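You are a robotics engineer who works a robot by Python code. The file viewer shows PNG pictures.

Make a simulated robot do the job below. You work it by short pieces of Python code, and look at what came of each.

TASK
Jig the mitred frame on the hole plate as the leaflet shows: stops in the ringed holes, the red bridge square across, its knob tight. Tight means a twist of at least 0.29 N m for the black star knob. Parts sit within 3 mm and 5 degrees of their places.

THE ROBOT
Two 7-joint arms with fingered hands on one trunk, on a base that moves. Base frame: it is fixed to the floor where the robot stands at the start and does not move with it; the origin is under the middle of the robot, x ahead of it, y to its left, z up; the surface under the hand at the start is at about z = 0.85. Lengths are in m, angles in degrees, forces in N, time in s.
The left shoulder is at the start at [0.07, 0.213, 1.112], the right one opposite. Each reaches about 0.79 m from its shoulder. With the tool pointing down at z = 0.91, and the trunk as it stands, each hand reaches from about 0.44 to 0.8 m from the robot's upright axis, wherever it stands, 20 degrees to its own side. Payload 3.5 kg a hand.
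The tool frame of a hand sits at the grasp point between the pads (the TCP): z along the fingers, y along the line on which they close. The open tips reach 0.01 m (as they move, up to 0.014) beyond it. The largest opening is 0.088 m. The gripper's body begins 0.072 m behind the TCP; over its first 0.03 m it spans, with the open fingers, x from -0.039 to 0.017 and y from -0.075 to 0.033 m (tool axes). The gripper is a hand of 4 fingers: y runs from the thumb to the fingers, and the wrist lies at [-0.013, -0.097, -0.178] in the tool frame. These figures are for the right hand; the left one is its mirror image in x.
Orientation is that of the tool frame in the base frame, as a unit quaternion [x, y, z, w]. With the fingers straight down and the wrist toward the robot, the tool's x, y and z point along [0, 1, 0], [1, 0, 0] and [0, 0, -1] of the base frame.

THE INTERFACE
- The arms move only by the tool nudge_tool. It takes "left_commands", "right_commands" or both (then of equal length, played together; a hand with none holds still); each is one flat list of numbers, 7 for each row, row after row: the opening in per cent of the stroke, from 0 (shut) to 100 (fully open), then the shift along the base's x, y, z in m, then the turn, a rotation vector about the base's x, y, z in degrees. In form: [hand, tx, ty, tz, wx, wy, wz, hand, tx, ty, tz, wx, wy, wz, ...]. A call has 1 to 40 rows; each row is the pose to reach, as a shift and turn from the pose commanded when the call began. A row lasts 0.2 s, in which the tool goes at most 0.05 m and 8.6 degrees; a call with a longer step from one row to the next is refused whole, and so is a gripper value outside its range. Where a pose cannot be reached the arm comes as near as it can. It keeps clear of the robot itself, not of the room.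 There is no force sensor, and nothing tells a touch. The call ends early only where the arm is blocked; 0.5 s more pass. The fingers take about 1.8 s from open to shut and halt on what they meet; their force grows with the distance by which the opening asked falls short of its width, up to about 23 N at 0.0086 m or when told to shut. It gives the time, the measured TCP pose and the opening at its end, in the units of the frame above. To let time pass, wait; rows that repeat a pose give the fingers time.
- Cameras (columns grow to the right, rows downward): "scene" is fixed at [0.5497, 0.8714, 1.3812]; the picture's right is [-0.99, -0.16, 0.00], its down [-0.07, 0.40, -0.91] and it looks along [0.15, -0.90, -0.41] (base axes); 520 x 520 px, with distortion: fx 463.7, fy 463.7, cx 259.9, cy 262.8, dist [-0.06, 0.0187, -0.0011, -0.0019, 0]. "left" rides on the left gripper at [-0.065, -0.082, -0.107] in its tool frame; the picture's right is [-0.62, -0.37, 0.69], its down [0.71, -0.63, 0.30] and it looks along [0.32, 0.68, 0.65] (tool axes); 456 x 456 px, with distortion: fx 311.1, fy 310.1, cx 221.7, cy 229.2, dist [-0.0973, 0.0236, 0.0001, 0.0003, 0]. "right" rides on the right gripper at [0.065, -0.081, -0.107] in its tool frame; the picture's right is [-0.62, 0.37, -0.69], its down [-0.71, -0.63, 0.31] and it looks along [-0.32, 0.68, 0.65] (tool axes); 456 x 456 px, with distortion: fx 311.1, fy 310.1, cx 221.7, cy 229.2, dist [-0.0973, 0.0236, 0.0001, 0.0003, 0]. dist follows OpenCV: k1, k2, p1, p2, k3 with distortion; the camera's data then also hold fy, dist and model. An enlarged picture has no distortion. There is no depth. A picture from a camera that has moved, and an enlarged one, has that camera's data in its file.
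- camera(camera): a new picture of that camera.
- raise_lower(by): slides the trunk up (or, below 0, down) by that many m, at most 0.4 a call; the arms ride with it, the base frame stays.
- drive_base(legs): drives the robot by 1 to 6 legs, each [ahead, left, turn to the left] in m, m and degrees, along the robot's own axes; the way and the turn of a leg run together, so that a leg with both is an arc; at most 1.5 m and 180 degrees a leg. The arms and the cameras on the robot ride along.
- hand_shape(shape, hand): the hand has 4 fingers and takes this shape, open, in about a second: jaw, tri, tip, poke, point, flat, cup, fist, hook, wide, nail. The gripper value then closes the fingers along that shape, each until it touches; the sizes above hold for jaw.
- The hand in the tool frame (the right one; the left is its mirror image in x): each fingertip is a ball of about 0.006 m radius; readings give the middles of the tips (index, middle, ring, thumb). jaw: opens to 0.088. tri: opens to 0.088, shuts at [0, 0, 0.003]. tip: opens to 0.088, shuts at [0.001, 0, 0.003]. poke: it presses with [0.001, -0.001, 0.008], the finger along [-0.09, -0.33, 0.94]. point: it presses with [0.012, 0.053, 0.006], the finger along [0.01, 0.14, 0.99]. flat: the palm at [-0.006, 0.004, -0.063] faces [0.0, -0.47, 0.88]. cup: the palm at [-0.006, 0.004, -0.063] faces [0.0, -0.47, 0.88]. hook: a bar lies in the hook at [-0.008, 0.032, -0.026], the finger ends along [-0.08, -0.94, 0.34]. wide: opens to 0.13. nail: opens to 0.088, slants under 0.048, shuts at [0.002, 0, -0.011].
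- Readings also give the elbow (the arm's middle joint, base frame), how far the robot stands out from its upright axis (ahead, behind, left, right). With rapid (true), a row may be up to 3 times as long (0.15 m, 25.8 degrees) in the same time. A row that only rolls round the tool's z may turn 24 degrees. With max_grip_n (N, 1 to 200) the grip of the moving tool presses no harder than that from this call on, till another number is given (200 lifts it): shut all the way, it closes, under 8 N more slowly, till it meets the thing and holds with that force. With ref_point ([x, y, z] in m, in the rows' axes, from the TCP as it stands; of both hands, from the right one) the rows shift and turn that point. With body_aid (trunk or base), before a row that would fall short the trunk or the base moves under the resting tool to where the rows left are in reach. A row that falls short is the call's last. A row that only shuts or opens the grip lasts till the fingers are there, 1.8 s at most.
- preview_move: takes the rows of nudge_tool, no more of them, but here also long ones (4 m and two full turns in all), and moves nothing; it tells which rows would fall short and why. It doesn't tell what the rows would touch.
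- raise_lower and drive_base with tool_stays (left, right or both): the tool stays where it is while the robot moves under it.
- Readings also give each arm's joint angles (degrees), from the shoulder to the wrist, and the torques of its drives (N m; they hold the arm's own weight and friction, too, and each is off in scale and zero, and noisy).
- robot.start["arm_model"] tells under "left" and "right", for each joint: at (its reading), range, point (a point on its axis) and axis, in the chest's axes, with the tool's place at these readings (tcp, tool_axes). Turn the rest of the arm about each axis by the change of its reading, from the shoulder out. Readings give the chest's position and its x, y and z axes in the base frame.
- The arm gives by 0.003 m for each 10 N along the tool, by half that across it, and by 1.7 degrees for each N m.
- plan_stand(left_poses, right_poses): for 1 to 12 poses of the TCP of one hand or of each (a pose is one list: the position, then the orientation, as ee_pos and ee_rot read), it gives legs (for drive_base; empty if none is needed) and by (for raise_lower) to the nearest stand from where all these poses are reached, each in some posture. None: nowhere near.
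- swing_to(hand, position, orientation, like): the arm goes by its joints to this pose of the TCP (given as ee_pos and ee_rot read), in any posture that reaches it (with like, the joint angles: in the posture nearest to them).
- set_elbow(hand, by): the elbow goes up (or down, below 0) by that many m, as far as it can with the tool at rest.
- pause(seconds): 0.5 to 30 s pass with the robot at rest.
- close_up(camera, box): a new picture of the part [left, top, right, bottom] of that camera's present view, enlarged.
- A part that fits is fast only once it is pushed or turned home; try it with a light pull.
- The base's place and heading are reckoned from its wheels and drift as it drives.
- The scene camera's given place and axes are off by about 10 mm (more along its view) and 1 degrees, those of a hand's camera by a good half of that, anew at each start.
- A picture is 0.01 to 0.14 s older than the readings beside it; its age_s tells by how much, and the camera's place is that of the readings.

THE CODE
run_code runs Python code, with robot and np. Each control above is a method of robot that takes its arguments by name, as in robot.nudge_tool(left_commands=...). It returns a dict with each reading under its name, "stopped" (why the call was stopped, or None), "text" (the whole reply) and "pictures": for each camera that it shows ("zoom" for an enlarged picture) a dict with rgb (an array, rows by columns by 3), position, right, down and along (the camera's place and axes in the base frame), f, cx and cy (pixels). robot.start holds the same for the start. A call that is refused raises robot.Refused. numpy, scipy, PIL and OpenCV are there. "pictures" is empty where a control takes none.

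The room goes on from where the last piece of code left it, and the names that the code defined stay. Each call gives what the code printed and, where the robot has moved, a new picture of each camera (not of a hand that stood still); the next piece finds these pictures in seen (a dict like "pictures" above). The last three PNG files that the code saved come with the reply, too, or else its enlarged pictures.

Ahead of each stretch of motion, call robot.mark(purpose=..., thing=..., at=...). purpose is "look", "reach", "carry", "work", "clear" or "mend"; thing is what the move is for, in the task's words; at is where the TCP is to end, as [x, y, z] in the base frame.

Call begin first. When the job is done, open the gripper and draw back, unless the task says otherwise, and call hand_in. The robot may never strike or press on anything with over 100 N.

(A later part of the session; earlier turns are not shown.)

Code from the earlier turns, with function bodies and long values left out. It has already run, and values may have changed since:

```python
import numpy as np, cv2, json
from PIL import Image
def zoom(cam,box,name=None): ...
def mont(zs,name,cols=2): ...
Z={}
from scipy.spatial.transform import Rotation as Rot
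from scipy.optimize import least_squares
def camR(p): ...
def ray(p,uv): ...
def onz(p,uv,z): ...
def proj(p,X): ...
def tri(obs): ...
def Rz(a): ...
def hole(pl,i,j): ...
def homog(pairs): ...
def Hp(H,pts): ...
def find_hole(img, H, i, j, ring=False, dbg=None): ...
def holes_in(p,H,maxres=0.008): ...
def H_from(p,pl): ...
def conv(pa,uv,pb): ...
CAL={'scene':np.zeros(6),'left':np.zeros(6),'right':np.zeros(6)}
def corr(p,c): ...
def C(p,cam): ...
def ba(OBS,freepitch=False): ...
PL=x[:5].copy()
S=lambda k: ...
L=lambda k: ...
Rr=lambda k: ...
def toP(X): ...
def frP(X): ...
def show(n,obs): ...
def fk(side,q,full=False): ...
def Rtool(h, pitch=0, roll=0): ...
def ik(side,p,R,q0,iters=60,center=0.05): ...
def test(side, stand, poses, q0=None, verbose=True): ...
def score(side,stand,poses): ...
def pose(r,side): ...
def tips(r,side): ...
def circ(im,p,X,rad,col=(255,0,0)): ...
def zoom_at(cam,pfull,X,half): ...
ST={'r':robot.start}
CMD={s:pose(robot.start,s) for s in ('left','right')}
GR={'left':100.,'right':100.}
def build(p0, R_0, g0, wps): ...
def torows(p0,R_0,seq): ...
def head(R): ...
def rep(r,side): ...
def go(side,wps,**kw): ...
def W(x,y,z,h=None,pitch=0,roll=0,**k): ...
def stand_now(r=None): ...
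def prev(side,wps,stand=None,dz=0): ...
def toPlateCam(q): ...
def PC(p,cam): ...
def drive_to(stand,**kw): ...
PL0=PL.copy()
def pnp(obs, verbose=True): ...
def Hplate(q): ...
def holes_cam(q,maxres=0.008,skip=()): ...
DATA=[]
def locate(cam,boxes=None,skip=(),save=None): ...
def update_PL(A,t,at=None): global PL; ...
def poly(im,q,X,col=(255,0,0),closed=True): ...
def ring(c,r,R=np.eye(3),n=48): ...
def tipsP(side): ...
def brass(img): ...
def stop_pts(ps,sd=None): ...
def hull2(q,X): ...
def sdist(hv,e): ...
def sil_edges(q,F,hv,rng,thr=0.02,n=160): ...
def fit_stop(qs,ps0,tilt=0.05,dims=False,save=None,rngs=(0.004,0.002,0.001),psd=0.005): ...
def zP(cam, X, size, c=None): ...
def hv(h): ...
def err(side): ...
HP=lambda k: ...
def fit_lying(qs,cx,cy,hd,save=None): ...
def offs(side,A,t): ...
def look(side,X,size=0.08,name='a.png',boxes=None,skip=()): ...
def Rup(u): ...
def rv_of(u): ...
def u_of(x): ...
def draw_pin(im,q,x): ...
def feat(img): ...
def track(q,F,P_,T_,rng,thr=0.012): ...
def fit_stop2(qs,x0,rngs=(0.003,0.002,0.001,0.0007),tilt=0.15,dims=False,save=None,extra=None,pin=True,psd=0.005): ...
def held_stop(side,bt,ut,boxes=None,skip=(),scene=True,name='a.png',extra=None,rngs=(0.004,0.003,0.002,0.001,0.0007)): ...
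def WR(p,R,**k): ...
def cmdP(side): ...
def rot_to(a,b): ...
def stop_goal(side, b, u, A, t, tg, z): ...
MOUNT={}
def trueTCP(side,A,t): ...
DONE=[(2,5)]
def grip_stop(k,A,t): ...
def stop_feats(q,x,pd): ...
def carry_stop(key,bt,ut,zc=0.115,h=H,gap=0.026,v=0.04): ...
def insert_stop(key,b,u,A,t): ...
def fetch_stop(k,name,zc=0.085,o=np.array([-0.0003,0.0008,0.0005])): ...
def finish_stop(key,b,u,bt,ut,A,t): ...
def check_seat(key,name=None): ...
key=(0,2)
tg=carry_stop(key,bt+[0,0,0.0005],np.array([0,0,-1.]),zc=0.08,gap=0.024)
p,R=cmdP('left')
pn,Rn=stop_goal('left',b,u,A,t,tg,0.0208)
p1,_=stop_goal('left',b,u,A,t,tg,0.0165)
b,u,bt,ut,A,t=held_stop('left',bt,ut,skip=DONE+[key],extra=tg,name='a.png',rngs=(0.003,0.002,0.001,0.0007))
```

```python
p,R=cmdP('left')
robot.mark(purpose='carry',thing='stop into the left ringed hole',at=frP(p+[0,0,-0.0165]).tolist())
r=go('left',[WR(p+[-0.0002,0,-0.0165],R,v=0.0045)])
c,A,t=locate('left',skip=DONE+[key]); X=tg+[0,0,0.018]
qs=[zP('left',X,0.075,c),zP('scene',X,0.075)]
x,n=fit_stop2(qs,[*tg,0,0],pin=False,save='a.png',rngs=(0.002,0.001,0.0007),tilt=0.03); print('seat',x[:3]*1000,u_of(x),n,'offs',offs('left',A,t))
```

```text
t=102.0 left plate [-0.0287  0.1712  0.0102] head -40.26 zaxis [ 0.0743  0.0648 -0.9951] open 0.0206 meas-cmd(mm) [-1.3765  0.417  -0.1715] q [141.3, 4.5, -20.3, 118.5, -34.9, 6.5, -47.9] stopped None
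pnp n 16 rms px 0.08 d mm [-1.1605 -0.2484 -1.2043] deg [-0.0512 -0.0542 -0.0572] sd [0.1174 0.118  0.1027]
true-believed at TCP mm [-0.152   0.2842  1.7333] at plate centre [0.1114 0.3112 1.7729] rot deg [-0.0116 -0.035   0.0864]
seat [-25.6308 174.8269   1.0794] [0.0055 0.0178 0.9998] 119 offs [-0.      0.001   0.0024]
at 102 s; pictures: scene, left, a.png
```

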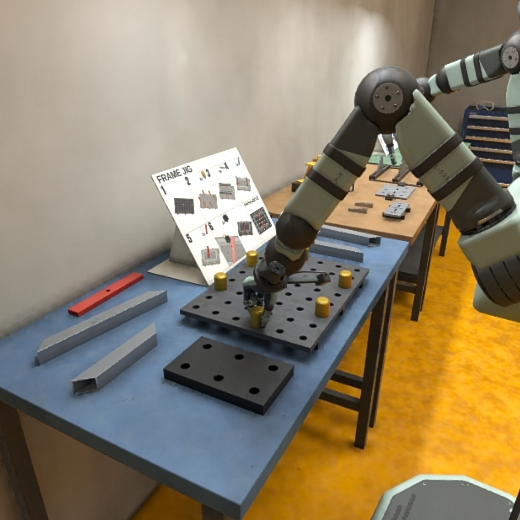

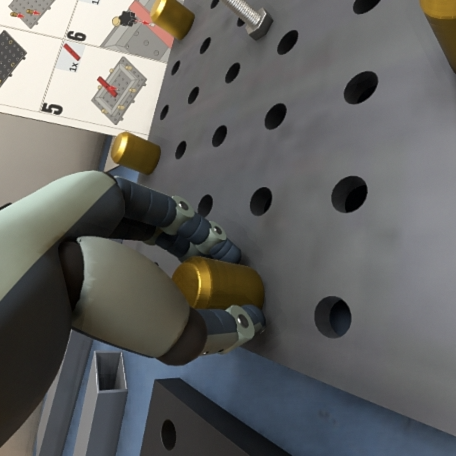

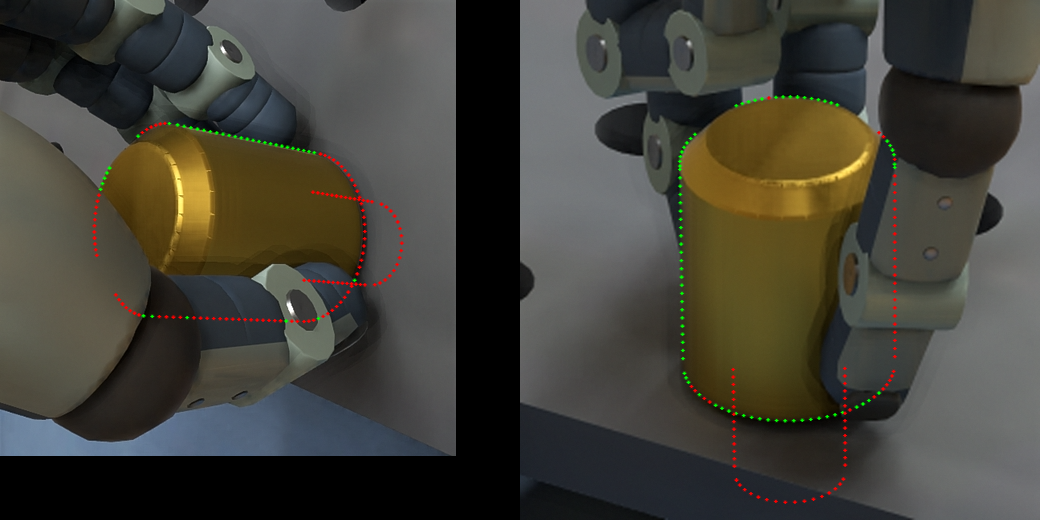

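```python
DONE.append((0,2))
def prism(dim,kind):
    Ln,w,h=dim
    P2=[(-Ln/2,w/2),(-Ln/2+w,-w/2),(Ln/2-w,-w/2),(Ln/2,w/2)] if kind=='tube' else [(-Ln/2,w/2),(-Ln/2,-w/2),(Ln/2,-w/2),(Ln/2,w/2)]
    return np.array([(x,y,0) for x,y in P2]+[(x,y,h) for x,y in P2],float)   # origin: middle of underside, +Y = outer side
FACES=[(3,2,1,0),(4,5,6,7),(0,1,5,4),(1,2,6,5),(2,3,7,6),(3,0,4,7)]
def Rx6(x): return Rot.from_rotvec([x[3],x[4],0]).as_matrix()@Rz(np.degrees(x[5]))
def verts(x,dim,kind): return np.array(x[:3])+prism(dim,kind)@Rx6(x).T
def vis_edges(q,V):
    E=set()
    for f in FACES:
        n=np.cross(V[f[1]]-V[f[0]],V[f[2]]-V[f[0]]); n/=np.linalg.norm(n); d=q['position']-V[f[0]]
        if n@d/np.linalg.norm(d)>0.04:
            for k in range(4): E.add(tuple(sorted((f[k],f[(k+1)%4]))))
    return sorted(E)
def fit_prism(qs,x0,dim,kind='tube',sd=(0.01,0.01,0.01,0.1,0.1,0.1),dsd=(1e-6,1e-6,1e-6),rngs=(0.004,0.002,0.001,0.0007),save=None,cols=3,nobottom=False):
    x0=np.r_[x0,dim]; x=x0.copy(); Fs=[feat(q['rgb']) for q in qs]
    for rg in rngs:
        D=[]; V=verts(x,x[6:],kind)
        for q,F in zip(qs,Fs):
            I=[];Jx=[];U=[]
            for a,b_ in vis_edges(q,V):
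                if nobottom and a<4 and b_<4: continue
                ln=np.linalg.norm(V[a]-V[b_]); n=int(max(8,ln/0.003))
                for u_ in np.linspace(0.0015/ln,1-0.0015/ln,n): I.append(a);Jx.append(b_);U.append(u_)
            I,Jx,U=np.array(I),np.array(Jx),np.array(U)[:,None]
            P_=V[I]*(1-U)+V[Jx]*U; dep=(P_-q['position'])@q['along']; uv=proj(q,P_)
            m=(dep>0.03)&(uv.min(1)>2)&(uv[:,0]<F.shape[1]-3)&(uv[:,1]<F.shape[0]-3)
            if m.sum()<3: continue
            I,Jx,U,P_,dep=I[m],Jx[m],U[m],P_[m],dep[m]; T_=V[Jx]-V[I]; T_/=np.linalg.norm(T_,axis=1)[:,None]
            k=q['f']/np.median(dep); E,n,ok=track(q,F,P_,T_,max(2,rg*k)); D.append((q,I,Jx,U,E,n,ok,np.maximum(0.35,q['f']/dep*0.00015)))
        def f(y):
            V=verts(y,y[6:],kind)
            return np.concatenate([(((proj(q,V[I]*(1-U)+V[Jx]*U)-E)*n).sum(1)/sg)[ok] for q,I,Jx,U,E,n,ok,sg in D]+[(y-x0)/np.r_[sd,dsd]*3])
        s=least_squares(f,x,x_scale=[.001]*3+[.01]*3+[.001]*3,loss=lambda z,nn=9,c=max(1,rg/0.0008)**2:np.array([np.r_[c*np.log1p(z[:-nn]/c),z[-nn:]],np.r_[1/(1+z[:-nn]/c),np.ones(nn)],np.r_[-1/c/(1+z[:-nn]/c)**2,np.zeros(nn)]])); x=s.x
    if save:
        ims=[];V=verts(x,x[6:],kind)
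        for q,I,Jx,U,E,n,ok,sg in D:
            im=q['rgb'].copy(); uv=proj(q,V[I]*(1-U)+V[Jx]*U); d=np.abs(((uv-E)*n).sum(1))/sg
            for j,e in enumerate(uv): cv2.circle(im,tuple(np.round(e*16).astype(int)),16,(0,255,0) if (ok[j] and d[j]<2) else (255,0,0),-1,cv2.LINE_AA,4)
            ims.append(im)
        mont(ims,save,min(cols,len(ims)))
    print('fit',np.round(x[:3]*1000,2),'tilt',np.round(np.degrees(x[3:5]),2),'yaw',round(np.degrees(x[5]),2),'dim',np.round(x[6:]*1000,2),'inl',int((np.abs(s.fun)<2).sum()),'/',len(s.fun))
    return x
def P0C(z,cam):
    global PL
    keep=PL; PL=PL0; q=PC(z,cam); PL=keep; return q
def seed(a,b_,w=0.03,z=-0.030):
    # outer tips a->b, with the outer side on the left of a->b
    a,b_=np.array(a),np.array(b_); d=b_-a; yaw=np.arctan2(d[1],d[0]); c=(a+b_)/2-w/2*np.array([-np.sin(yaw),np.cos(yaw)])
    return [c[0],c[1],z,0,0,yaw]
flat=(0.01,0.01,0.003,1e-4,1e-4,0.1); dd=(0.005,0.003,0.003)
qL=[PC(Z['left'],'scene'),P0C(Z['ltubes'],'left')]
OBJ={}
OBJ['LL']=fit_prism(qL,seed((0.2319,0.1401),(0.2875,0.4519)),(0.317,0.03,0.03),sd=flat,dsd=dd,save='a.png')
OBJ['LS']=fit_prism(qL,seed((0.165,0.4808),(0.1656,0.263)),(0.218,0.03,0.03),sd=flat,dsd=dd)
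OBJ['BR']=fit_prism(qL,[0.3755,0.183,-0.030,0,0,np.radians(91.3)],(0.22,0.03,0.011),kind='bar',sd=flat,dsd=dd,save='b.png')
qR=[PC(Z['far'],'scene'),P0C(Z['rfar'],'right'),Z['r2P']]
OBJ['RS']=fit_prism(qR[:2],seed((-0.1061,-0.2999),(0.1111,-0.2999)),(0.218,0.03,0.03),sd=flat,dsd=dd)
OBJ['RL']=fit_prism(qR,seed((0.1962,-0.4747),(-0.1172,-0.4494)),(0.317,0.03,0.03),sd=flat,dsd=dd,save='c.png')
```

```text
fit [274.86 293.54 -32.39] tilt [-0. -0.] yaw 80.11 dim [317.97  30.93  28.82] inl 650 / 691
fit [152.07 371.33 -31.73] tilt [-0. -0.] yaw -89.97 dim [217.93  30.45  28.86] inl 393 / 482
fit [376.89 182.96 -31.78] tilt [-0. -0.] yaw 91.13 dim [220.02  32.56  10.93] inl 514 / 536
fit [   1.8  -313.55  -31.79] tilt [-0. -0.] yaw 0.05 dim [217.47  30.34  29.29] inl 454 / 492
fit [  42.13 -448.89  -30.97] tilt [-0.  0.] yaw 175.36 dim [316.19  30.07  29.15] inl 546 / 841
at 102 s; pictures: a.png, b.png, c.png
```

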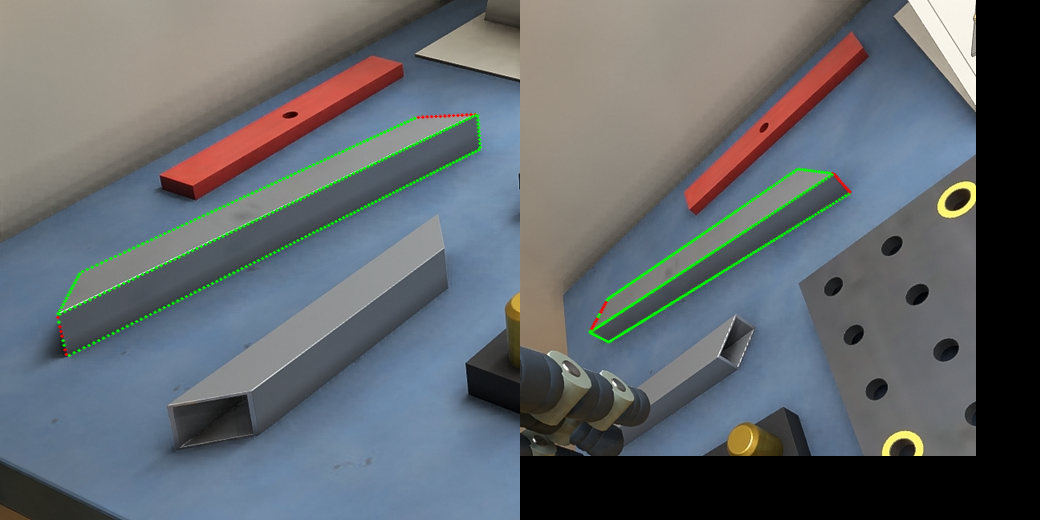

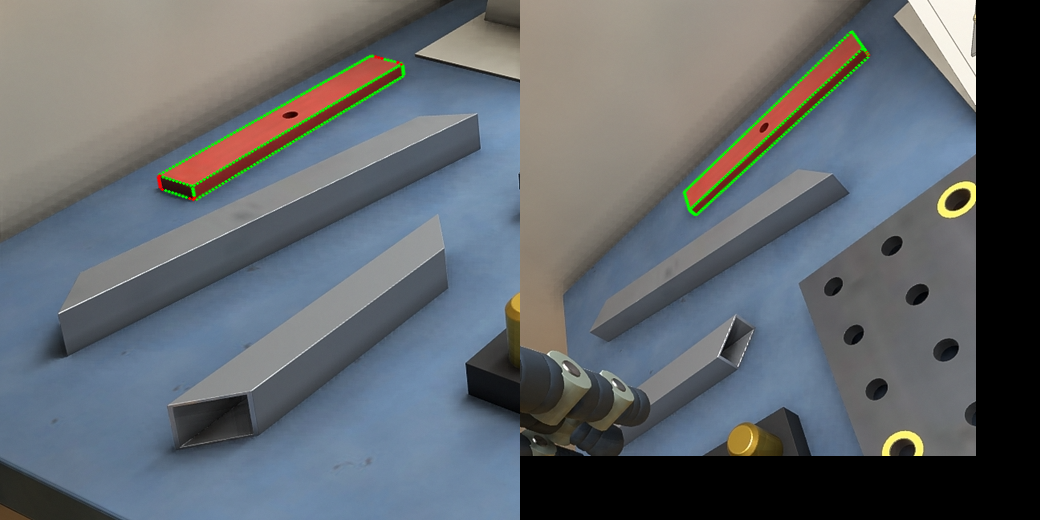

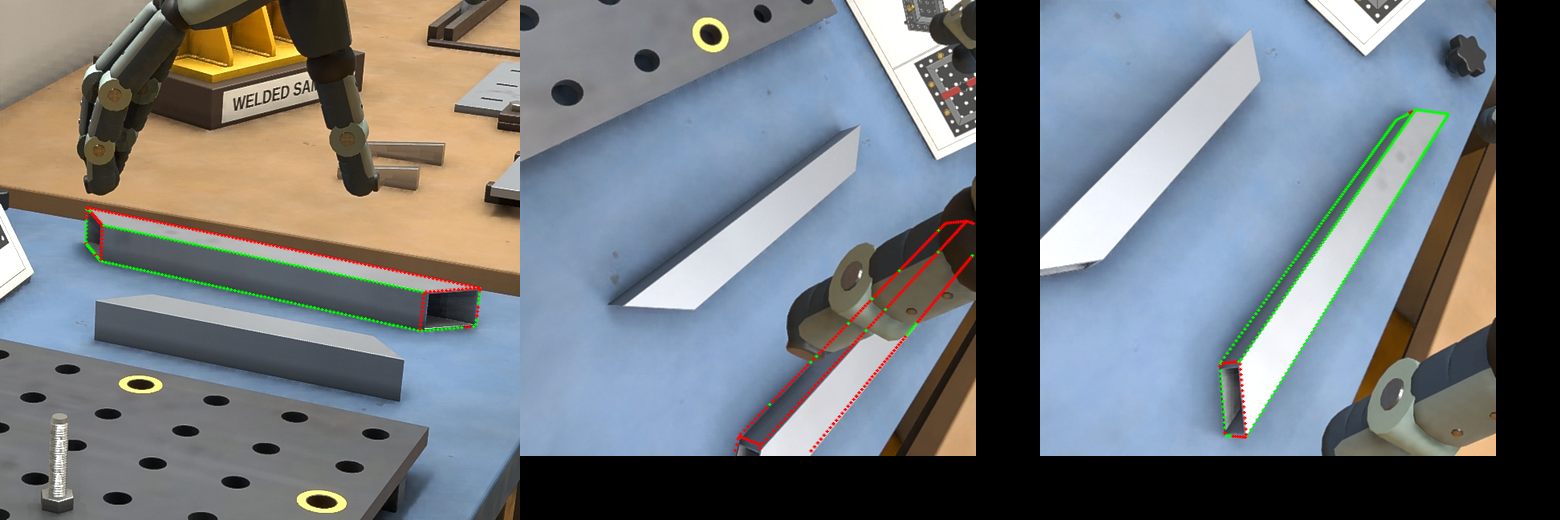

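```python
def best(side,stand,ps,seeds):
    x,y,z,h,*pt=ps; p=Rz(-stand[2])@(np.array([x-stand[0],y-stand[1],z+PL[2]-stand[3]])); R=Rtool(h-stand[2],*pt); b=-1e9
    for q0 in seeds:
        q,e,er,mg=ik(side,p,R,q0,iters=35); v=mg if e<0.001 else -e*1000
        b=max(b,v)
    return round(b)
SE={'left':[np.array([130,20,20,90,20,-10,-20.])],'right':[np.array([130,20,-20,90,-20,-10,20.])]}
J={'LLp':('left',(0.275,0.2935,-0.015,-10)),'LLu':('left',(0.275,0.2935,0.08,-10)),'LLd':('left',(-0.0945,0,0.017,0)),'LLdu':('left',(-0.0945,0,0.1,0)),
   'RLp':('right',(0.042,-0.449,-0.015,-94.6)),'RLd':('right',(0.0945,0,0.017,0)),
   'RSp':('right',(0.012,-0.3135,-0.015,90)),'RSd':('right',(0.01,0.1445,0.017,90)),
   'LSp':('left',(0.152,0.345,-0.015,0)),'LSd':('left',(-0.026,-0.1445,0.017,-90)),
   'BRp':('left',(0.377,0.183,-0.023,1)),'BRd':('left',(0,0,0.04,-90)),'Kp':('right',(0.277,-0.466,0.0,-10))}
print(list(J))
for st_ in [(-0.45,0.0,0,1.111),(-0.42,0.0,0,1.111),(-0.42,0.0,0,1.18),(-0.48,0.05,-15,1.111),(-0.48,0.12,-25,1.111),(-0.44,0.05,-30,1.08),(-0.42,0.0,-25,1.08),(-0.48,-0.1,10,1.111),(-0.45,-0.15,10,1.111),(-0.54,-0.02,-5,1.111)]:
    print(st_,[best(s,st_,p,SE[s]) for s,p in J.values()])
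```

```text
['LLp', 'LLu', 'LLd', 'LLdu', 'RLp', 'RLd', 'RSp', 'RSd', 'LSp', 'LSd', 'BRp', 'BRd', 'Kp']
(-0.45, 0.0, 0, 1.111) [33, 35, 10, 11, 25, 11, 23, 7, 43, 18, -71, 34, -25]
(-0.42, 0.0, 0, 1.111) [44, 43, 5, 6, 25, 12, 23, 8, 38, 18, -43, 34, 17]
(-0.42, 0.0, 0, 1.18) [43, 44, 2, 5, 27, 12, 23, 8, 50, 17, -55, 32, -8]
(-0.48, 0.05, -15, 1.111) [51, 47, 11, 12, 17, 4, 24, -10, 31, 24, -51, 34, -115]
(-0.48, 0.12, -25, 1.111) [48, 35, 14, 18, -14, 2, -28, -31, 20, 25, -27, 32, -178]
(-0.44, 0.05, -30, 1.08) [21, 10, -49, -22, 3, -31, 23, -91, 16, 28, 47, 11, -130]
(-0.42, 0.0, -25, 1.08) [22, 11, -108, -69, 7, -28, 23, -84, 16, 21, 50, 8, -77]
(-0.48, -0.1, 10, 1.111) [-72, -69, 11, 11, 24, 7, 24, 4, 46, 19, -140, 32, 26]
(-0.45, -0.15, 10, 1.111) [-62, -59, 0, 1, 21, 3, 25, -3, 48, 24, -117, 38, 38]
(-0.54, -0.02, -5, 1.111) [-60, -57, 19, 20, 19, -2, 22, -43, 55, 21, -140, 37, -113]
at 102 s; pictures: none, as the robot has not moved
```

```python
standB=(-0.45,0.0,0)
o=prev('left',[W(-0.08,0.2,0.12,-15),W(0.275,0.2935,0.06,-10),W(0.275,0.2935,-0.015,-10),W(0.275,0.2935,0.09,-10),W(0.1,0.2,0.1,-5),W(-0.0945,0,0.1,0),W(-0.0945,0,0.017,0),W(-0.0945,0,0.1,0),W(0.152,0.365,0.1,0),W(0.152,0.365,-0.015,0),W(0.152,0.365,0.1,0),W(0.05,0.1,0.12,-45),W(-0.007,-0.1445,0.12,-90),W(-0.007,-0.1445,0.017,-90)],standB)
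CMD['right']=pose(ST['r'],'right')
o=prev('right',[W(0.042,-0.449,0.08,-94.6),W(0.042,-0.449,-0.015,-94.6),W(0.042,-0.449,0.08,-94.6),W(0.0,-0.25,0.11,-45),W(0.0945,0,0.11,0),W(0.0945,0,0.017,0),W(0.0945,0,0.11,0),W(0.008,-0.3135,0.08,90),W(0.008,-0.3135,-0.015,90),W(0.008,-0.3135,0.11,90),W(0.006,0.1445,0.11,90),W(0.006,0.1445,0.017,90)],standB)
o=prev('right',[W(0.042,-0.449,0.08,-94.6),W(0.042,-0.449,-0.015,-94.6),W(0.042,-0.449,0.08,-94.6),W(0.0,-0.25,0.11,-45),W(0.0945,0,0.11,0),W(0.0945,0,0.017,0),W(0.0945,0,0.11,0),W(0.008,-0.3135,0.08,-90),W(0.008,-0.3135,-0.015,-90),W(0.008,-0.3135,0.11,-90),W(0.0,-0.22,0.11,0),W(-0.004,-0.1445,0.11,90),W(-0.004,-0.1445,0.017,90)],standB)
```

```text
left hand would fall short: row 1 (row 1: joint 1, 4 at its end (1 is at the shoulder); short by 0.022 m and 3.0 degrees; another posture of the arm reaches the last pose; with body_aid the robot looks for a place from which the rows are in reach)
left fingertips at the last pose, as now bent (base frame): [[0.456, -0.256, 0.899], [0.468, -0.264, 0.898], [0.489, -0.25, 0.957], [0.476, -0.227, 0.899]]
every row is in reach
right fingertips at the last pose, as now bent (base frame): [[0.609, 0.059, 0.9], [0.622, 0.055, 0.899], [0.635, 0.049, 0.902], [0.574, -0.033, 0.901]]
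every row is in reach
right fingertips at the last pose, as now bent (base frame): [[0.484, -0.201, 0.9], [0.497, -0.206, 0.899], [0.51, -0.212, 0.902], [0.449, -0.294, 0.901]]
at 102 s; pictures: scene
```

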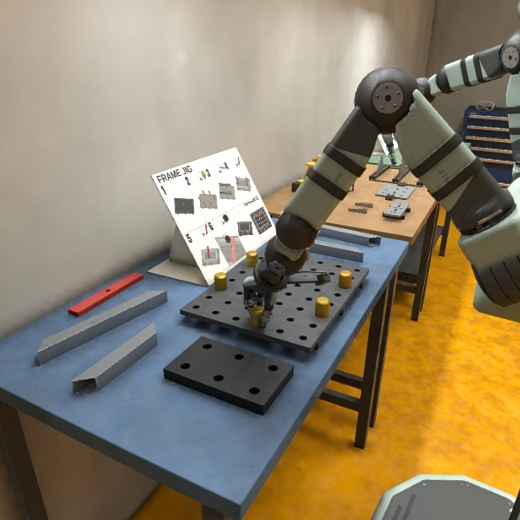

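```python
o=prev('left',[W(0.075,0.235,0.11,-10),W(0.275,0.2935,0.06,-10),W(0.275,0.2935,-0.015,-10),W(0.275,0.2935,0.09,-10),W(0.1,0.2,0.1,-5),W(-0.0945,0,0.1,0),W(-0.0945,0,0.017,0),W(-0.0945,0,0.1,0),W(0.152,0.365,0.1,0),W(0.152,0.365,-0.015,0),W(0.152,0.365,0.1,0),W(0.05,0.1,0.12,-45),W(-0.007,-0.1445,0.12,-90),W(-0.007,-0.1445,0.017,-90)],standB)
p,R=cmdP('left')
robot.mark(purpose='clear',thing='stop in the left ringed hole',at=frP([0,0.15,0.11]).tolist())
go('left',[dict(g=58,n=1)])
go('left',[WR(p+[-0.002,-0.002,0.06],R,v=0.025,b=0.02),W(0.0,0.15,0.11,-15,g=100)])
for k in DONE: check_seat(k)
if 'every row' in o['text']:
    robot.mark(purpose='reach',thing='long tube on the left',at=frP([0.275,0.2935,-0.015]).tolist())
    r=robot.hand_shape(shape='jaw',hand='left'); ST['r']=r; GR['left']=100.
    r=drive_to(standB)
    c,A,t=locate('left',skip=DONE)
```

```text
every row is in reach
left fingertips at the last pose, as now bent (base frame): [[0.456, -0.256, 0.899], [0.468, -0.264, 0.898], [0.489, -0.25, 0.957], [0.476, -0.227, 0.899]]
t=103.6 left plate [-0.0287  0.1711  0.0102] head -40.23 zaxis [ 0.0749  0.0676 -0.9949] open 0.0522 meas-cmd(mm) [-1.3449  0.3221 -0.1715] q [141.2, 4.5, -20.3, 118.4, -34.8, 6.4, -47.9] stopped None
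t=105.4 left plate [0.0002 0.1518 0.1109] head -14.86 zaxis [ 0.0044 -0.0041 -1.    ] open 0.0819 meas-cmd(mm) [0.2352 1.7582 0.9197] q [155.5, -5.7, -15.6, 114.8, -22.3, -4.8, -8.4] stopped None
(2, 5) base (on ray) [-0.2076 -0.135  -0.1802] tilt [0.006  0.0039] 158
(7, 3) base (on ray) [-0.0504 -0.0203 -0.1311] tilt [-0.0056 -0.0055] 157
(5, 5) base (on ray) [-0.2043 -0.112  -0.3638] tilt [0.0209 0.008 ] 121
(5, 0) base (on ray) [-0.178  -0.0511 -0.0475] tilt [ 0.0008 -0.0002] 149
(2, 0) base (on ray) [-0.2171 -0.0739 -0.0238] tilt [-0.009  -0.0015] 145
(0, 2) base (on ray) [-0.3844 -0.2037 -0.4151] tilt [-0.008 -0.002] 153
leg [0.0886 0.0234 0.    ] 5.176985972346177 stand [-0.4492 -0.0003 -0.377 ] stopped None
pnp n 6 rms px 1.31 d mm [-8.7389 -2.3363 -0.2285] deg [-0.6359  1.2913  0.5011] sd [1.5175 1.1901 0.7074]
true-believed at TCP mm [2.4674 2.4181 4.4964] at plate centre [-1.3851  2.7985  6.4562] rot deg [ 0.0182  1.499  -0.2752]
at 115 s; pictures: scene, right, left, 504_zoom.png, 505_zoom.png, 506_zoom.png
```

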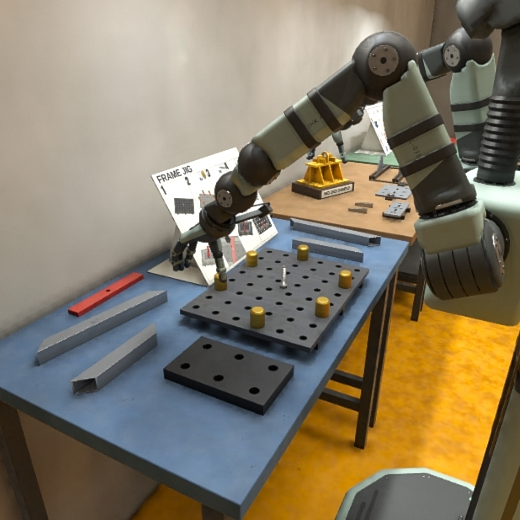

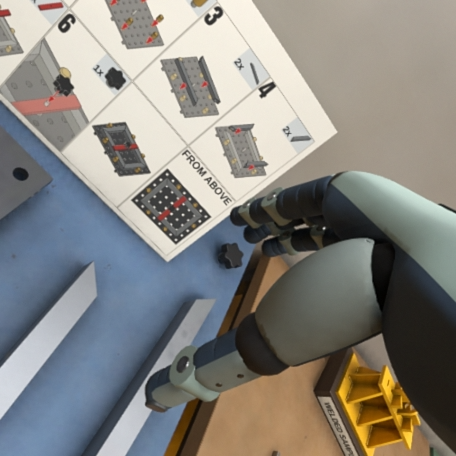

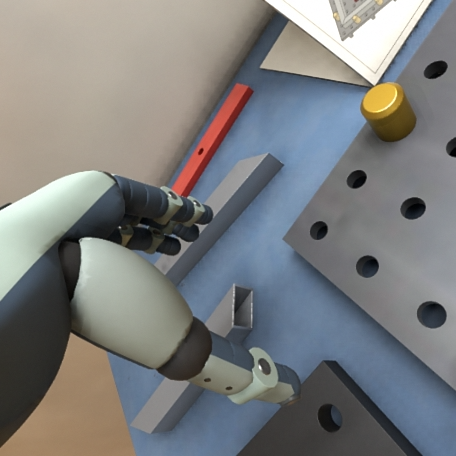

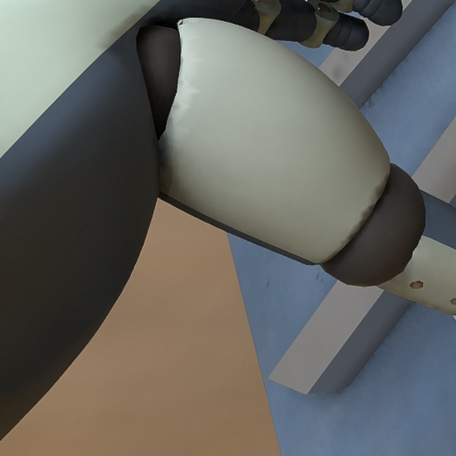

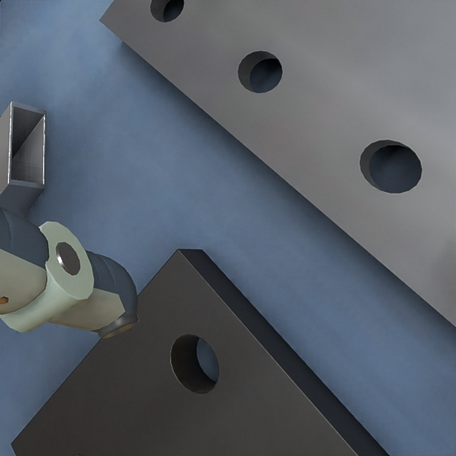

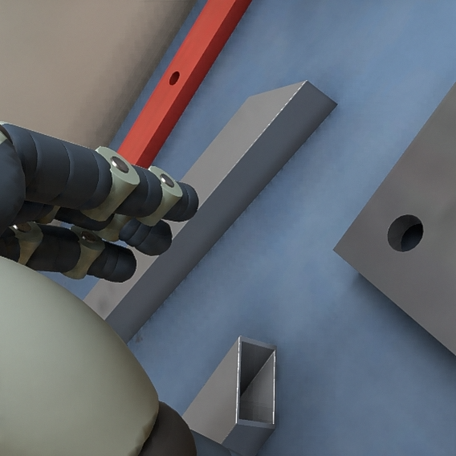

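```python
def find_hole(img,H,i,j,ring=False,dbg=None,srch=0.16):
    r0=0.274 if ring else 0.159; n=141; s_=0.005; ax=(np.arange(n)-n//2)*s_
    gi,gj=np.meshgrid(ax+i,ax+j); uv=Hp(H,np.c_[gi.ravel(),gj.ravel()]).reshape(n,n,2).astype(np.float32)
    a=np.linspace(0,2*np.pi,48,endpoint=False); cs=np.c_[np.cos(a),np.sin(a)]
    rim=Hp(H,np.array([i,j])+0.19*cs)
    if rim.min()<1 or rim.max()>img.shape[0]-2: return None
    g=cv2.remap(np.log(img.astype(np.float32).sum(2)+20),uv[...,0],uv[...,1],cv2.INTER_LINEAR,borderMode=cv2.BORDER_REPLICATE); g=cv2.GaussianBlur(g,(0,0),1.2)
    gy,gx=np.gradient(g); m=int(srch/s_); sc=np.zeros((2*m+1,2*m+1))
    for c_,s2 in cs:
        dx,dy=int(round(r0/s_*c_)),int(round(r0/s_*s2)); rad=np.clip((gx*c_+gy*s2)*(-1 if ring else 1),0,0.04)
        rad=np.pad(rad,40); sc+=rad[40+n//2+dy-m:40+n//2+dy+m+1,40+n//2+dx-m:40+n//2+dx+m+1]
    k=np.unravel_index(sc.argmax(),sc.shape); c=np.array([i+(k[1]-m)*s_,j+(k[0]-m)*s_])
    if sc.max()/48<0.015: return None
    G=np.log(img.astype(np.float32).sum(2)+20) if False else img.astype(np.float32).mean(2)
    for it in range(2):
        rr=r0+np.linspace(-0.022,0.022,45); pts=c[None,None,:]+rr[None,:,None]*cs[:,None,:]
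        uv=Hp(H,pts.reshape(-1,2)).reshape(48,45,2).astype(np.float32)
        if uv.min()<1 or uv.max()>img.shape[0]-2: return None
        v=cv2.GaussianBlur(cv2.remap(G,uv[...,0],uv[...,1],cv2.INTER_LINEAR),(9,1),2); d=np.gradient(v,axis=1)*(-1 if ring else 1)
        kk=d.argmax(1); r=[]
        for a_,k in enumerate(kk):
            sl=slice(max(k-8,0),k+9); w=np.clip(d[a_,sl],0,None)**2; r.append((w*rr[sl]).sum()/(w.sum()+1e-9))
        e=c+np.array(r)[:,None]*cs
        s=least_squares(lambda q:np.linalg.norm(e-q[:2],axis=1)-q[2],[*c,r0],loss='cauchy',f_scale=0.003); c=s.x[:2]
    return Hp(H,[c])[0],s.x[2],np.percentile(np.abs(s.fun),75)
HB=[[256,0,456,200],[256,130,456,330],[256,256,456,456]]
c,A,t=locate('left',skip=DONE,boxes=HB,save='a.png')
print([(k,round(v[1],4),round(v[2],4)) for z,h in DATA[-1]['raw'] for k,v in h.items()])
```

```text
pnp n 8 rms px 0.05 d mm [-3.042   1.1184  0.3047] deg [-0.2375  0.0766 -0.0924] sd [0.8188 0.7852 0.2718]
true-believed at TCP mm [0.5682 2.9635 1.2702] at plate centre [1.048  2.7524 1.4742] rot deg [0.0068 0.1732 0.2019]
[((1, 5), np.float64(0.1595), np.float64(0.0012)), ((3, 5), np.float64(0.1595), np.float64(0.0011)), ((0, 3), np.float64(0.1615), np.float64(0.0008)), ((0, 4), np.float64(0.161), np.float64(0.0008)), ((0, 5), np.float64(0.1603), np.float64(0.0011)), ((1, 4), np.float64(0.1609), np.float64(0.001)), ((1, 5), np.float64(0.1601), np.float64(0.0009)), ((0, 3), np.float64(0.1605), np.float64(0.0008))]
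at 118 s; pictures: a.png
```

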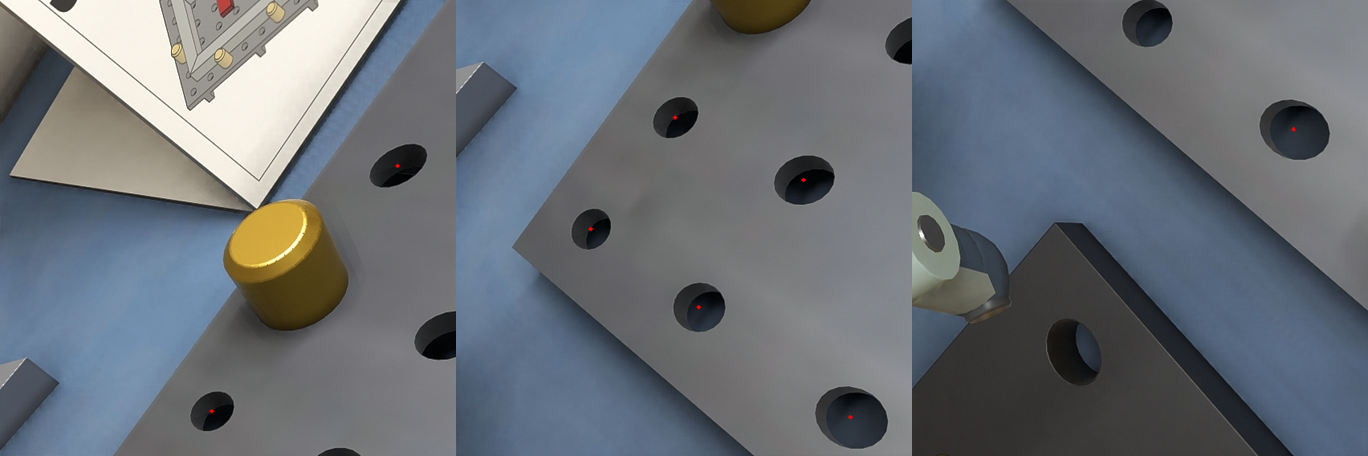

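```python
qs=[zP('left',[0.26,0.2,-0.015],0.2,c),zP('left',[0.15,0.28,-0.015],0.1,c),zP('scene',[0.255,0.2,-0.015],0.16),zP('scene',[0.29,0.39,-0.015],0.16)]
OBJ['LL']=fit_prism(qs,OBJ['LL'][:6],(0.318,0.03,0.03),sd=flat,dsd=dd,save='a.png',cols=2,rngs=(0.003,0.002,0.001,0.0007))
update_PL(A,t,at=toP(pose(ST['r'],'left')[0]))
x=OBJ['LL']; hL=np.degrees(x[5])-90
robot.mark(purpose='reach',thing='long tube on the left',at=frP([x[0],x[1],-0.014]).tolist())
r=go('left',[W(x[0]-0.01,x[1],0.08,hL,g=65,b=0.04),W(x[0],x[1],0.025,hL,v=0.025)])
```

```text
fit [274.91 293.18 -32.93] tilt [-0. -0.] yaw 80.06 dim [317.58  30.49  29.24] inl 497 / 544
PL [  0.6358  -0.0911   0.884  -18.6249   0.05  ]
t=123.7 left plate [0.2724 0.2907 0.0265] head -9.88 zaxis [ 0.0043 -0.0011 -1.    ] open 0.0596 meas-cmd(mm) [-2.477  -2.4544  1.4966] q [109.4, 10.9, -9.6, 42.6, -21.0, -28.8, -4.9] stopped None
at 124 s; pictures: scene, left, a.png
```

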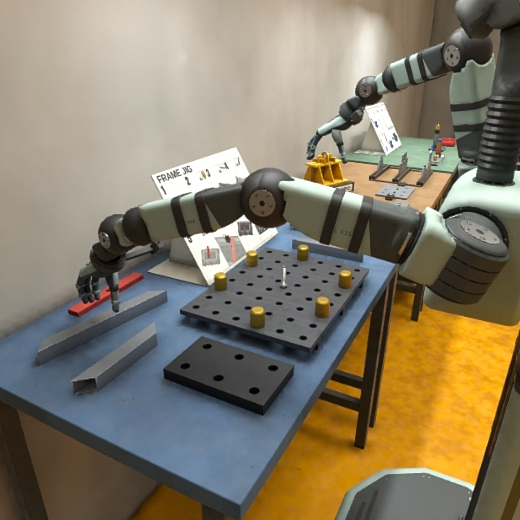

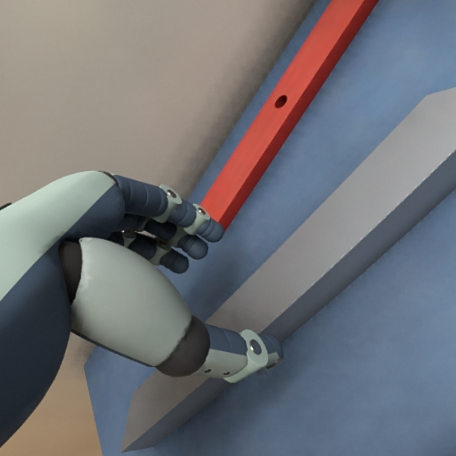

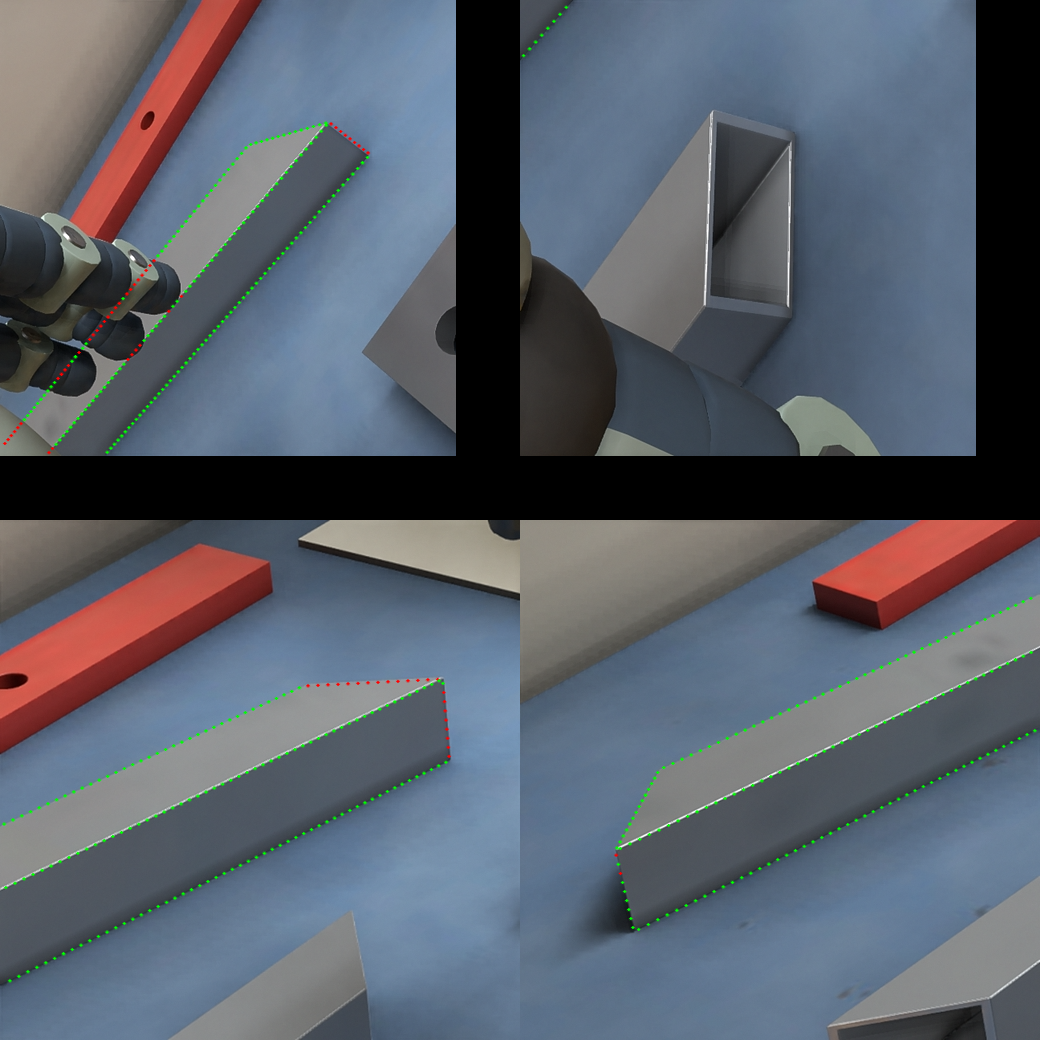

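```python
def camTCP(side,q):
    # TCP pose implied by a (plate frame) hand picture
    c=CAL[side]; Rn=camR(q)@Rot.from_rotvec(c[3:]).as_matrix().T; pn=q['position']-Rn@c[:3]
    R=Rn@MOUNT[side][1].T; return pn-R@MOUNT[side][0],R
DL=(0.3178,0.030,0.0295); DS=(0.2178,0.030,0.0295)
Q4=[[0,0,228,228],[228,0,456,228],[0,228,228,456],[228,228,456,456]]
qs=[PC(zoom('left',b_),'left') for b_ in [[256,60,456,260],[200,200,400,400],[100,300,256,456]]]
xl=fit_prism(qs,OBJ['LL'][:6],DL,sd=(0.01,0.01,0.005,0.003,0.003,0.02),save='a.png',rngs=(0.005,0.003,0.002,0.001,0.0007))
p,R=camTCP('left',qs[0]); print('tube in tool frame',R.T@(xl[:3]-p)*1000,'yaw rel',np.degrees(xl[5])-90-head(R),'tcp-cmd',p-cmdP('left')[0])
xb=fit_prism([PC(zoom('left',[190,0,430,240]),'left')],OBJ['BR'][:6],(0.22,0.032,0.011),kind='bar',sd=(0.01,0.01,0.002,0.003,0.003,0.02),rngs=(0.005,0.003,0.002,0.001))
q=zP('scene',[0.275,0.29,0.02],0.14); im=q['rgb'].copy()
for t_ in tipsP('left'): circ(im,q,t_,0.006,(0,255,255))
Image.fromarray(im).save('b.png')
print(robot.camera(camera='scene')['text'])
```

```text
fit [273.69 295.57 -32.62] tilt [ 0.01 -0.14] yaw 80.07 dim [317.8  30.   29.5] inl 311 / 335
tube in tool frame [ 5.0387  0.7867 57.8967] yaw rel -0.06121142872051344 tcp-cmd [-0.003  -0.0023  0.0003]
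fit [374.31 177.21 -30.23] tilt [-0.02  0.12] yaw 91.03 dim [220.  32.  11.] inl 208 / 220
taken
at 124 s; pictures: a.png, b.png
```

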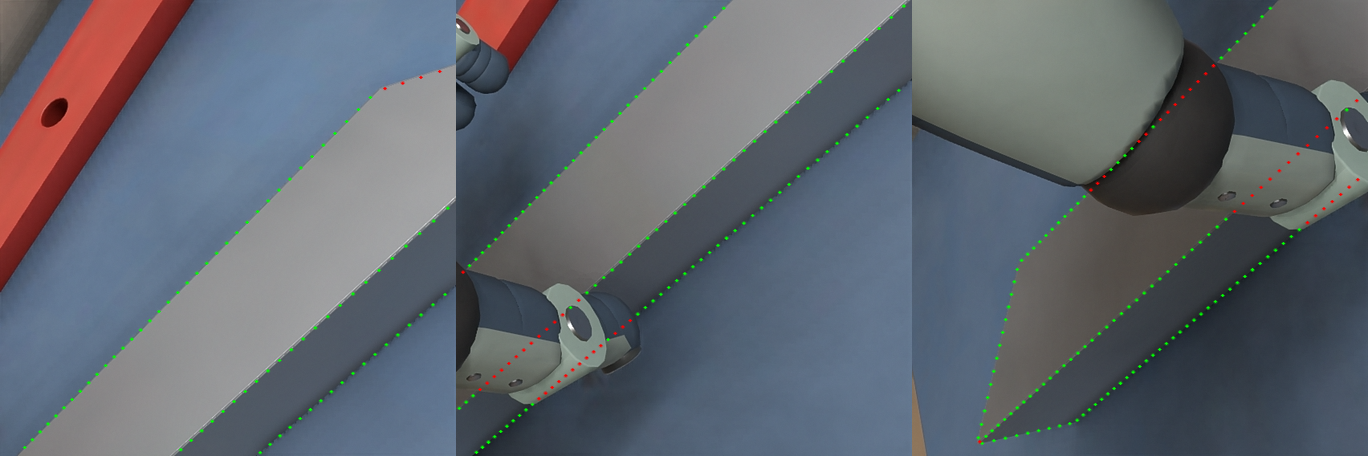

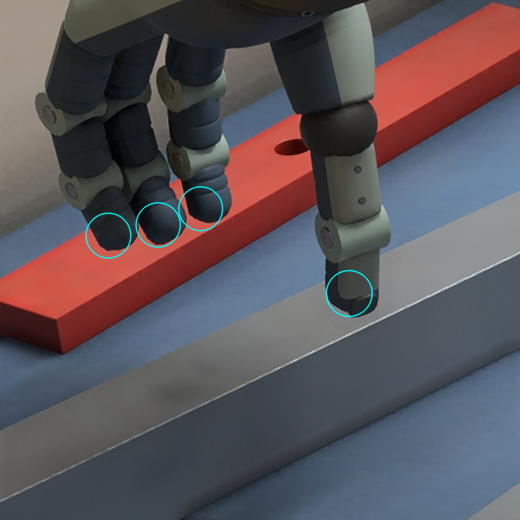

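```python
def rel(side,q,x):
    p,R=camTCP(side,q); return R.T@(np.array(x[:3])-p), R.T@Rx6(x)
def x_from(p,R,ot,Rt):
    Rw=R@Rt; T=rot_to([0,0,1],Rw[:,2]); Y=T.T@Rw; rv=Rot.from_matrix(T).as_rotvec()
    return np.r_[p+R@ot,rv[:2],np.arctan2(Y[1,0],Y[0,0])]
ot,Rt=rel('left',qs[0],xl); pc,Rc=cmdP('left'); want=np.array([0.0015,0,0.0205])
g=pc+Rc@(ot-want)
r=go('left',[WR([g[0],g[1],pc[2]-0.012],Rc,v=0.013),WR(g,Rc,v=0.013)])
r=go('left',[dict(g=0,n=1)],max_grip_n=18); print(r['left_fingertips']); T0=np.array(r['left_joint torques'])
robot.mark(purpose='carry',thing='long tube to the near stops',at=frP([-0.0945,0,0.02]).tolist())
r=go('left',[WR(g+[0,0,0.015],Rc,v=0.008)]); print(r['left_fingertips'],np.array(r['left_joint torques'])-T0)
TB=[[256,60,456,260],[200,200,400,400],[60,260,256,456]]
qs=[PC(zoom('left',b_),'left') for b_ in TB]; p,R=camTCP('left',qs[0])
xl=fit_prism(qs,x_from(p,R,want,Rt),DL,sd=(0.005,0.005,0.005,0.1,0.1,0.1),save='a.png',rngs=(0.006,0.004,0.003,0.002,0.001,0.0007))
ot,Rt=rel('left',qs[0],xl); print(ot*1000)
xs=fit_prism([zP('scene',[0.255,0.2,0],0.18),zP('scene',[0.29,0.39,0],0.18)],xl[:6],DL,sd=(0.003,0.003,0.005,0.1,0.1,0.1),save='b.png',rngs=(0.006,0.004,0.003,0.002,0.001,0.0007))
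```

```text
t=125.4 left plate [ 0.2742  0.2966 -0.011 ] head -9.88 zaxis [ 0.0043 -0.0011 -1.    ] open 0.0596 meas-cmd(mm) [-2.1431  0.0518  1.3933] q [103.6, 11.9, -8.4, 38.6, -20.7, -27.2, -5.8] stopped None
t=127.6 left plate [ 0.2744  0.2962 -0.0109] head -9.94 zaxis [ 0.0002 -0.0028 -1.    ] open 0.0229 meas-cmd(mm) [-1.9205 -0.2953  1.4933] q [103.6, 11.9, -8.4, 38.6, -20.8, -27.2, -5.8] stopped None
[[-0.0049, 0.0166, 0.004], [0.0103, 0.0172, 0.0029], [0.0225, 0.0179, 0.0], [0.0005, -0.0201, 0.0016]]
t=128.4 left plate [0.2747 0.2951 0.0014] head -9.94 zaxis [ 0.003  -0.0026 -1.    ] open 0.0216 meas-cmd(mm) [-1.6321 -1.4644 -1.2067] q [106.0, 11.7, -9.0, 40.7, -20.9, -27.5, -5.7] stopped None
[[-0.0049, 0.0166, 0.004], [0.0103, 0.0172, 0.0029], [0.0224, 0.0169, 0.0002], [-0.0012, -0.0199, 0.002]] [ 3.36 -1.6   0.32 -1.57 -0.09  0.38  0.08]
fit [273.49 296.01 -18.57] tilt [ 0.58 -0.31] yaw 82.27 dim [317.8  30.   29.5] inl 282 / 288
[ 0.2034 -0.9045 20.8488]
fit [270.31 295.36 -19.19] tilt [ 0.65 -0.64] yaw 82.36 dim [317.8  30.   29.5] inl 339 / 360
at 128 s; pictures: scene, left, a.png, b.png
```

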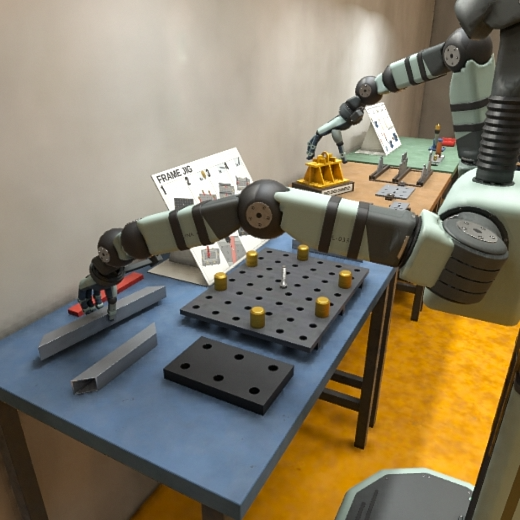

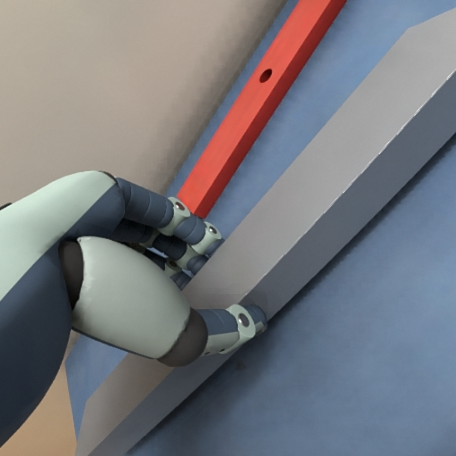

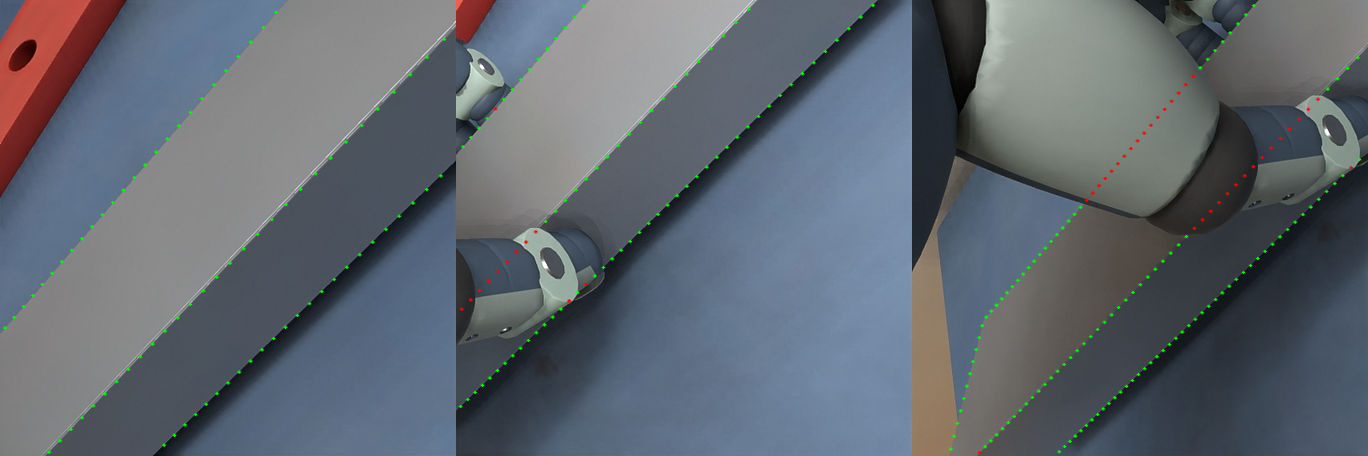

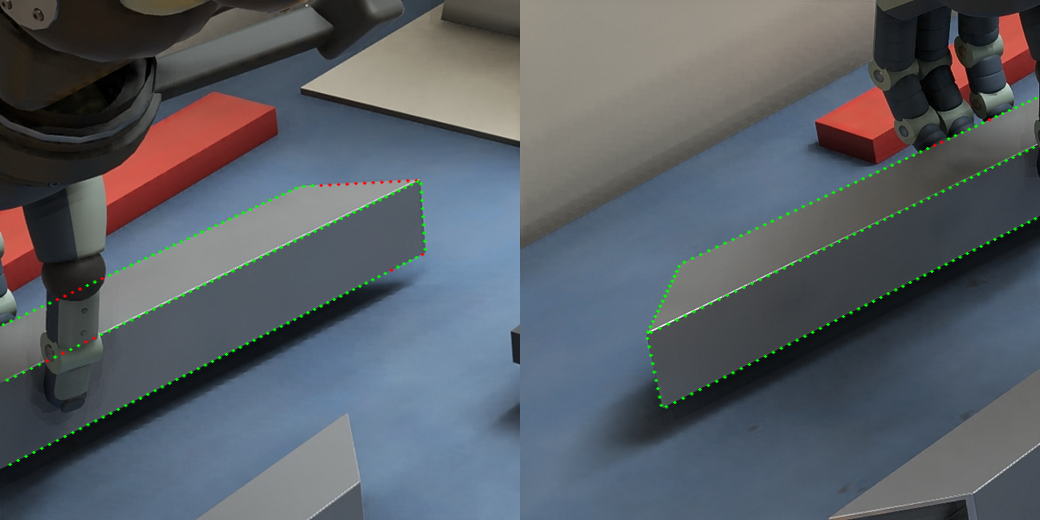

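```python
def tool_for(ot,Rt,pos,yaw):
    R=Rz(yaw)@Rt.T; return np.array(pos)-R@ot,R
ot=np.array([0.0008,-0.0009,0.0208])
pg,Rg=tool_for(ot,Rt,[-0.0885,0,0.012],90); pc,Rc=cmdP('left')
r=go('left',[WR([pc[0]-0.01,pc[1],0.1],Rc,v=0.028,b=0.04),WR([pg[0]+0.004,pg[1],0.1],Rg,v=0.038,b=0.03),WR(pg+[0,0,0.03],Rg,v=0.02),WR(pg,Rg,v=0.014)]); print(r['left_fingertips'])
def held_tube(side,ot,Rt,dim,hb,scene_pts,boxes,kind='tube',name='a.png',rngs=(0.004,0.003,0.002,0.001,0.0007),skip=(),ssize=0.16,dsd=(1e-6,)*3):
    c,A,t=locate(side,boxes=hb,skip=list(DONE)+list(skip))
    qs=[corr(PC(zoom(side,b_),side),c) for b_ in boxes]; p,R=camTCP(side,qs[0]); x0=x_from(p,R,ot,Rt)
    ss=[zP('scene',x0[:3]+Rx6(x0)@[s_,0,0.015],ssize) for s_ in scene_pts]
    x=fit_prism(qs+ss,x0,dim,kind=kind,sd=(0.005,0.005,0.005,0.1,0.1,0.1),dsd=dsd,save=name,rngs=rngs)
    ot,Rt=rel(side,qs[0],x); print('in tool',ot*1000,'tcp-cmd',(p-cmdP(side)[0])*1000)
    return x,ot,Rt,p,R
HB2=[[150,0,330,180],[276,0,456,180],[276,150,456,330],[256,256,456,456]]
x,ot,Rt,p,R=held_tube('left',ot,Rt,DL,HB2,(-0.11,0.11),[[276,20,456,200],[200,170,400,370],[60,260,256,456]])
```

```text
t=132.8 left plate [-0.0894 -0.0036  0.0332] head -2.15 zaxis [-0.0024 -0.0132 -0.9999] open 0.0209 meas-cmd(mm) [-1.8452 -3.0133  0.3891] q [147.0, -10.9, 59.2, 135.2, 50.3, 9.6, 46.3] stopped None
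[[-0.0046, 0.0159, 0.0034], [0.0103, 0.0172, 0.0029], [0.0224, 0.0169, 0.0002], [-0.0002, -0.0193, 0.0014]]
pnp n 12 rms px 0.04 d mm [ 0.7545 -2.2983 -0.4269] deg [0.0321 0.1518 0.0491] sd [0.1483 0.1815 0.1473]
true-believed at TCP mm [ 0.722  -2.5664  0.2275] at plate centre [ 0.6658 -2.7671  0.0499] rot deg [-0.0717  0.106  -0.1006]
fit [-91.57  -5.09  11.89] tilt [1.01 0.07] yaw 88.89 dim [317.8  30.   29.5] inl 566 / 705
in tool [ 0.2696 -1.3573 21.1607] tcp-cmd [-2.5594 -4.607   0.2444]
at 133 s; pictures: scene, left, a.png
```

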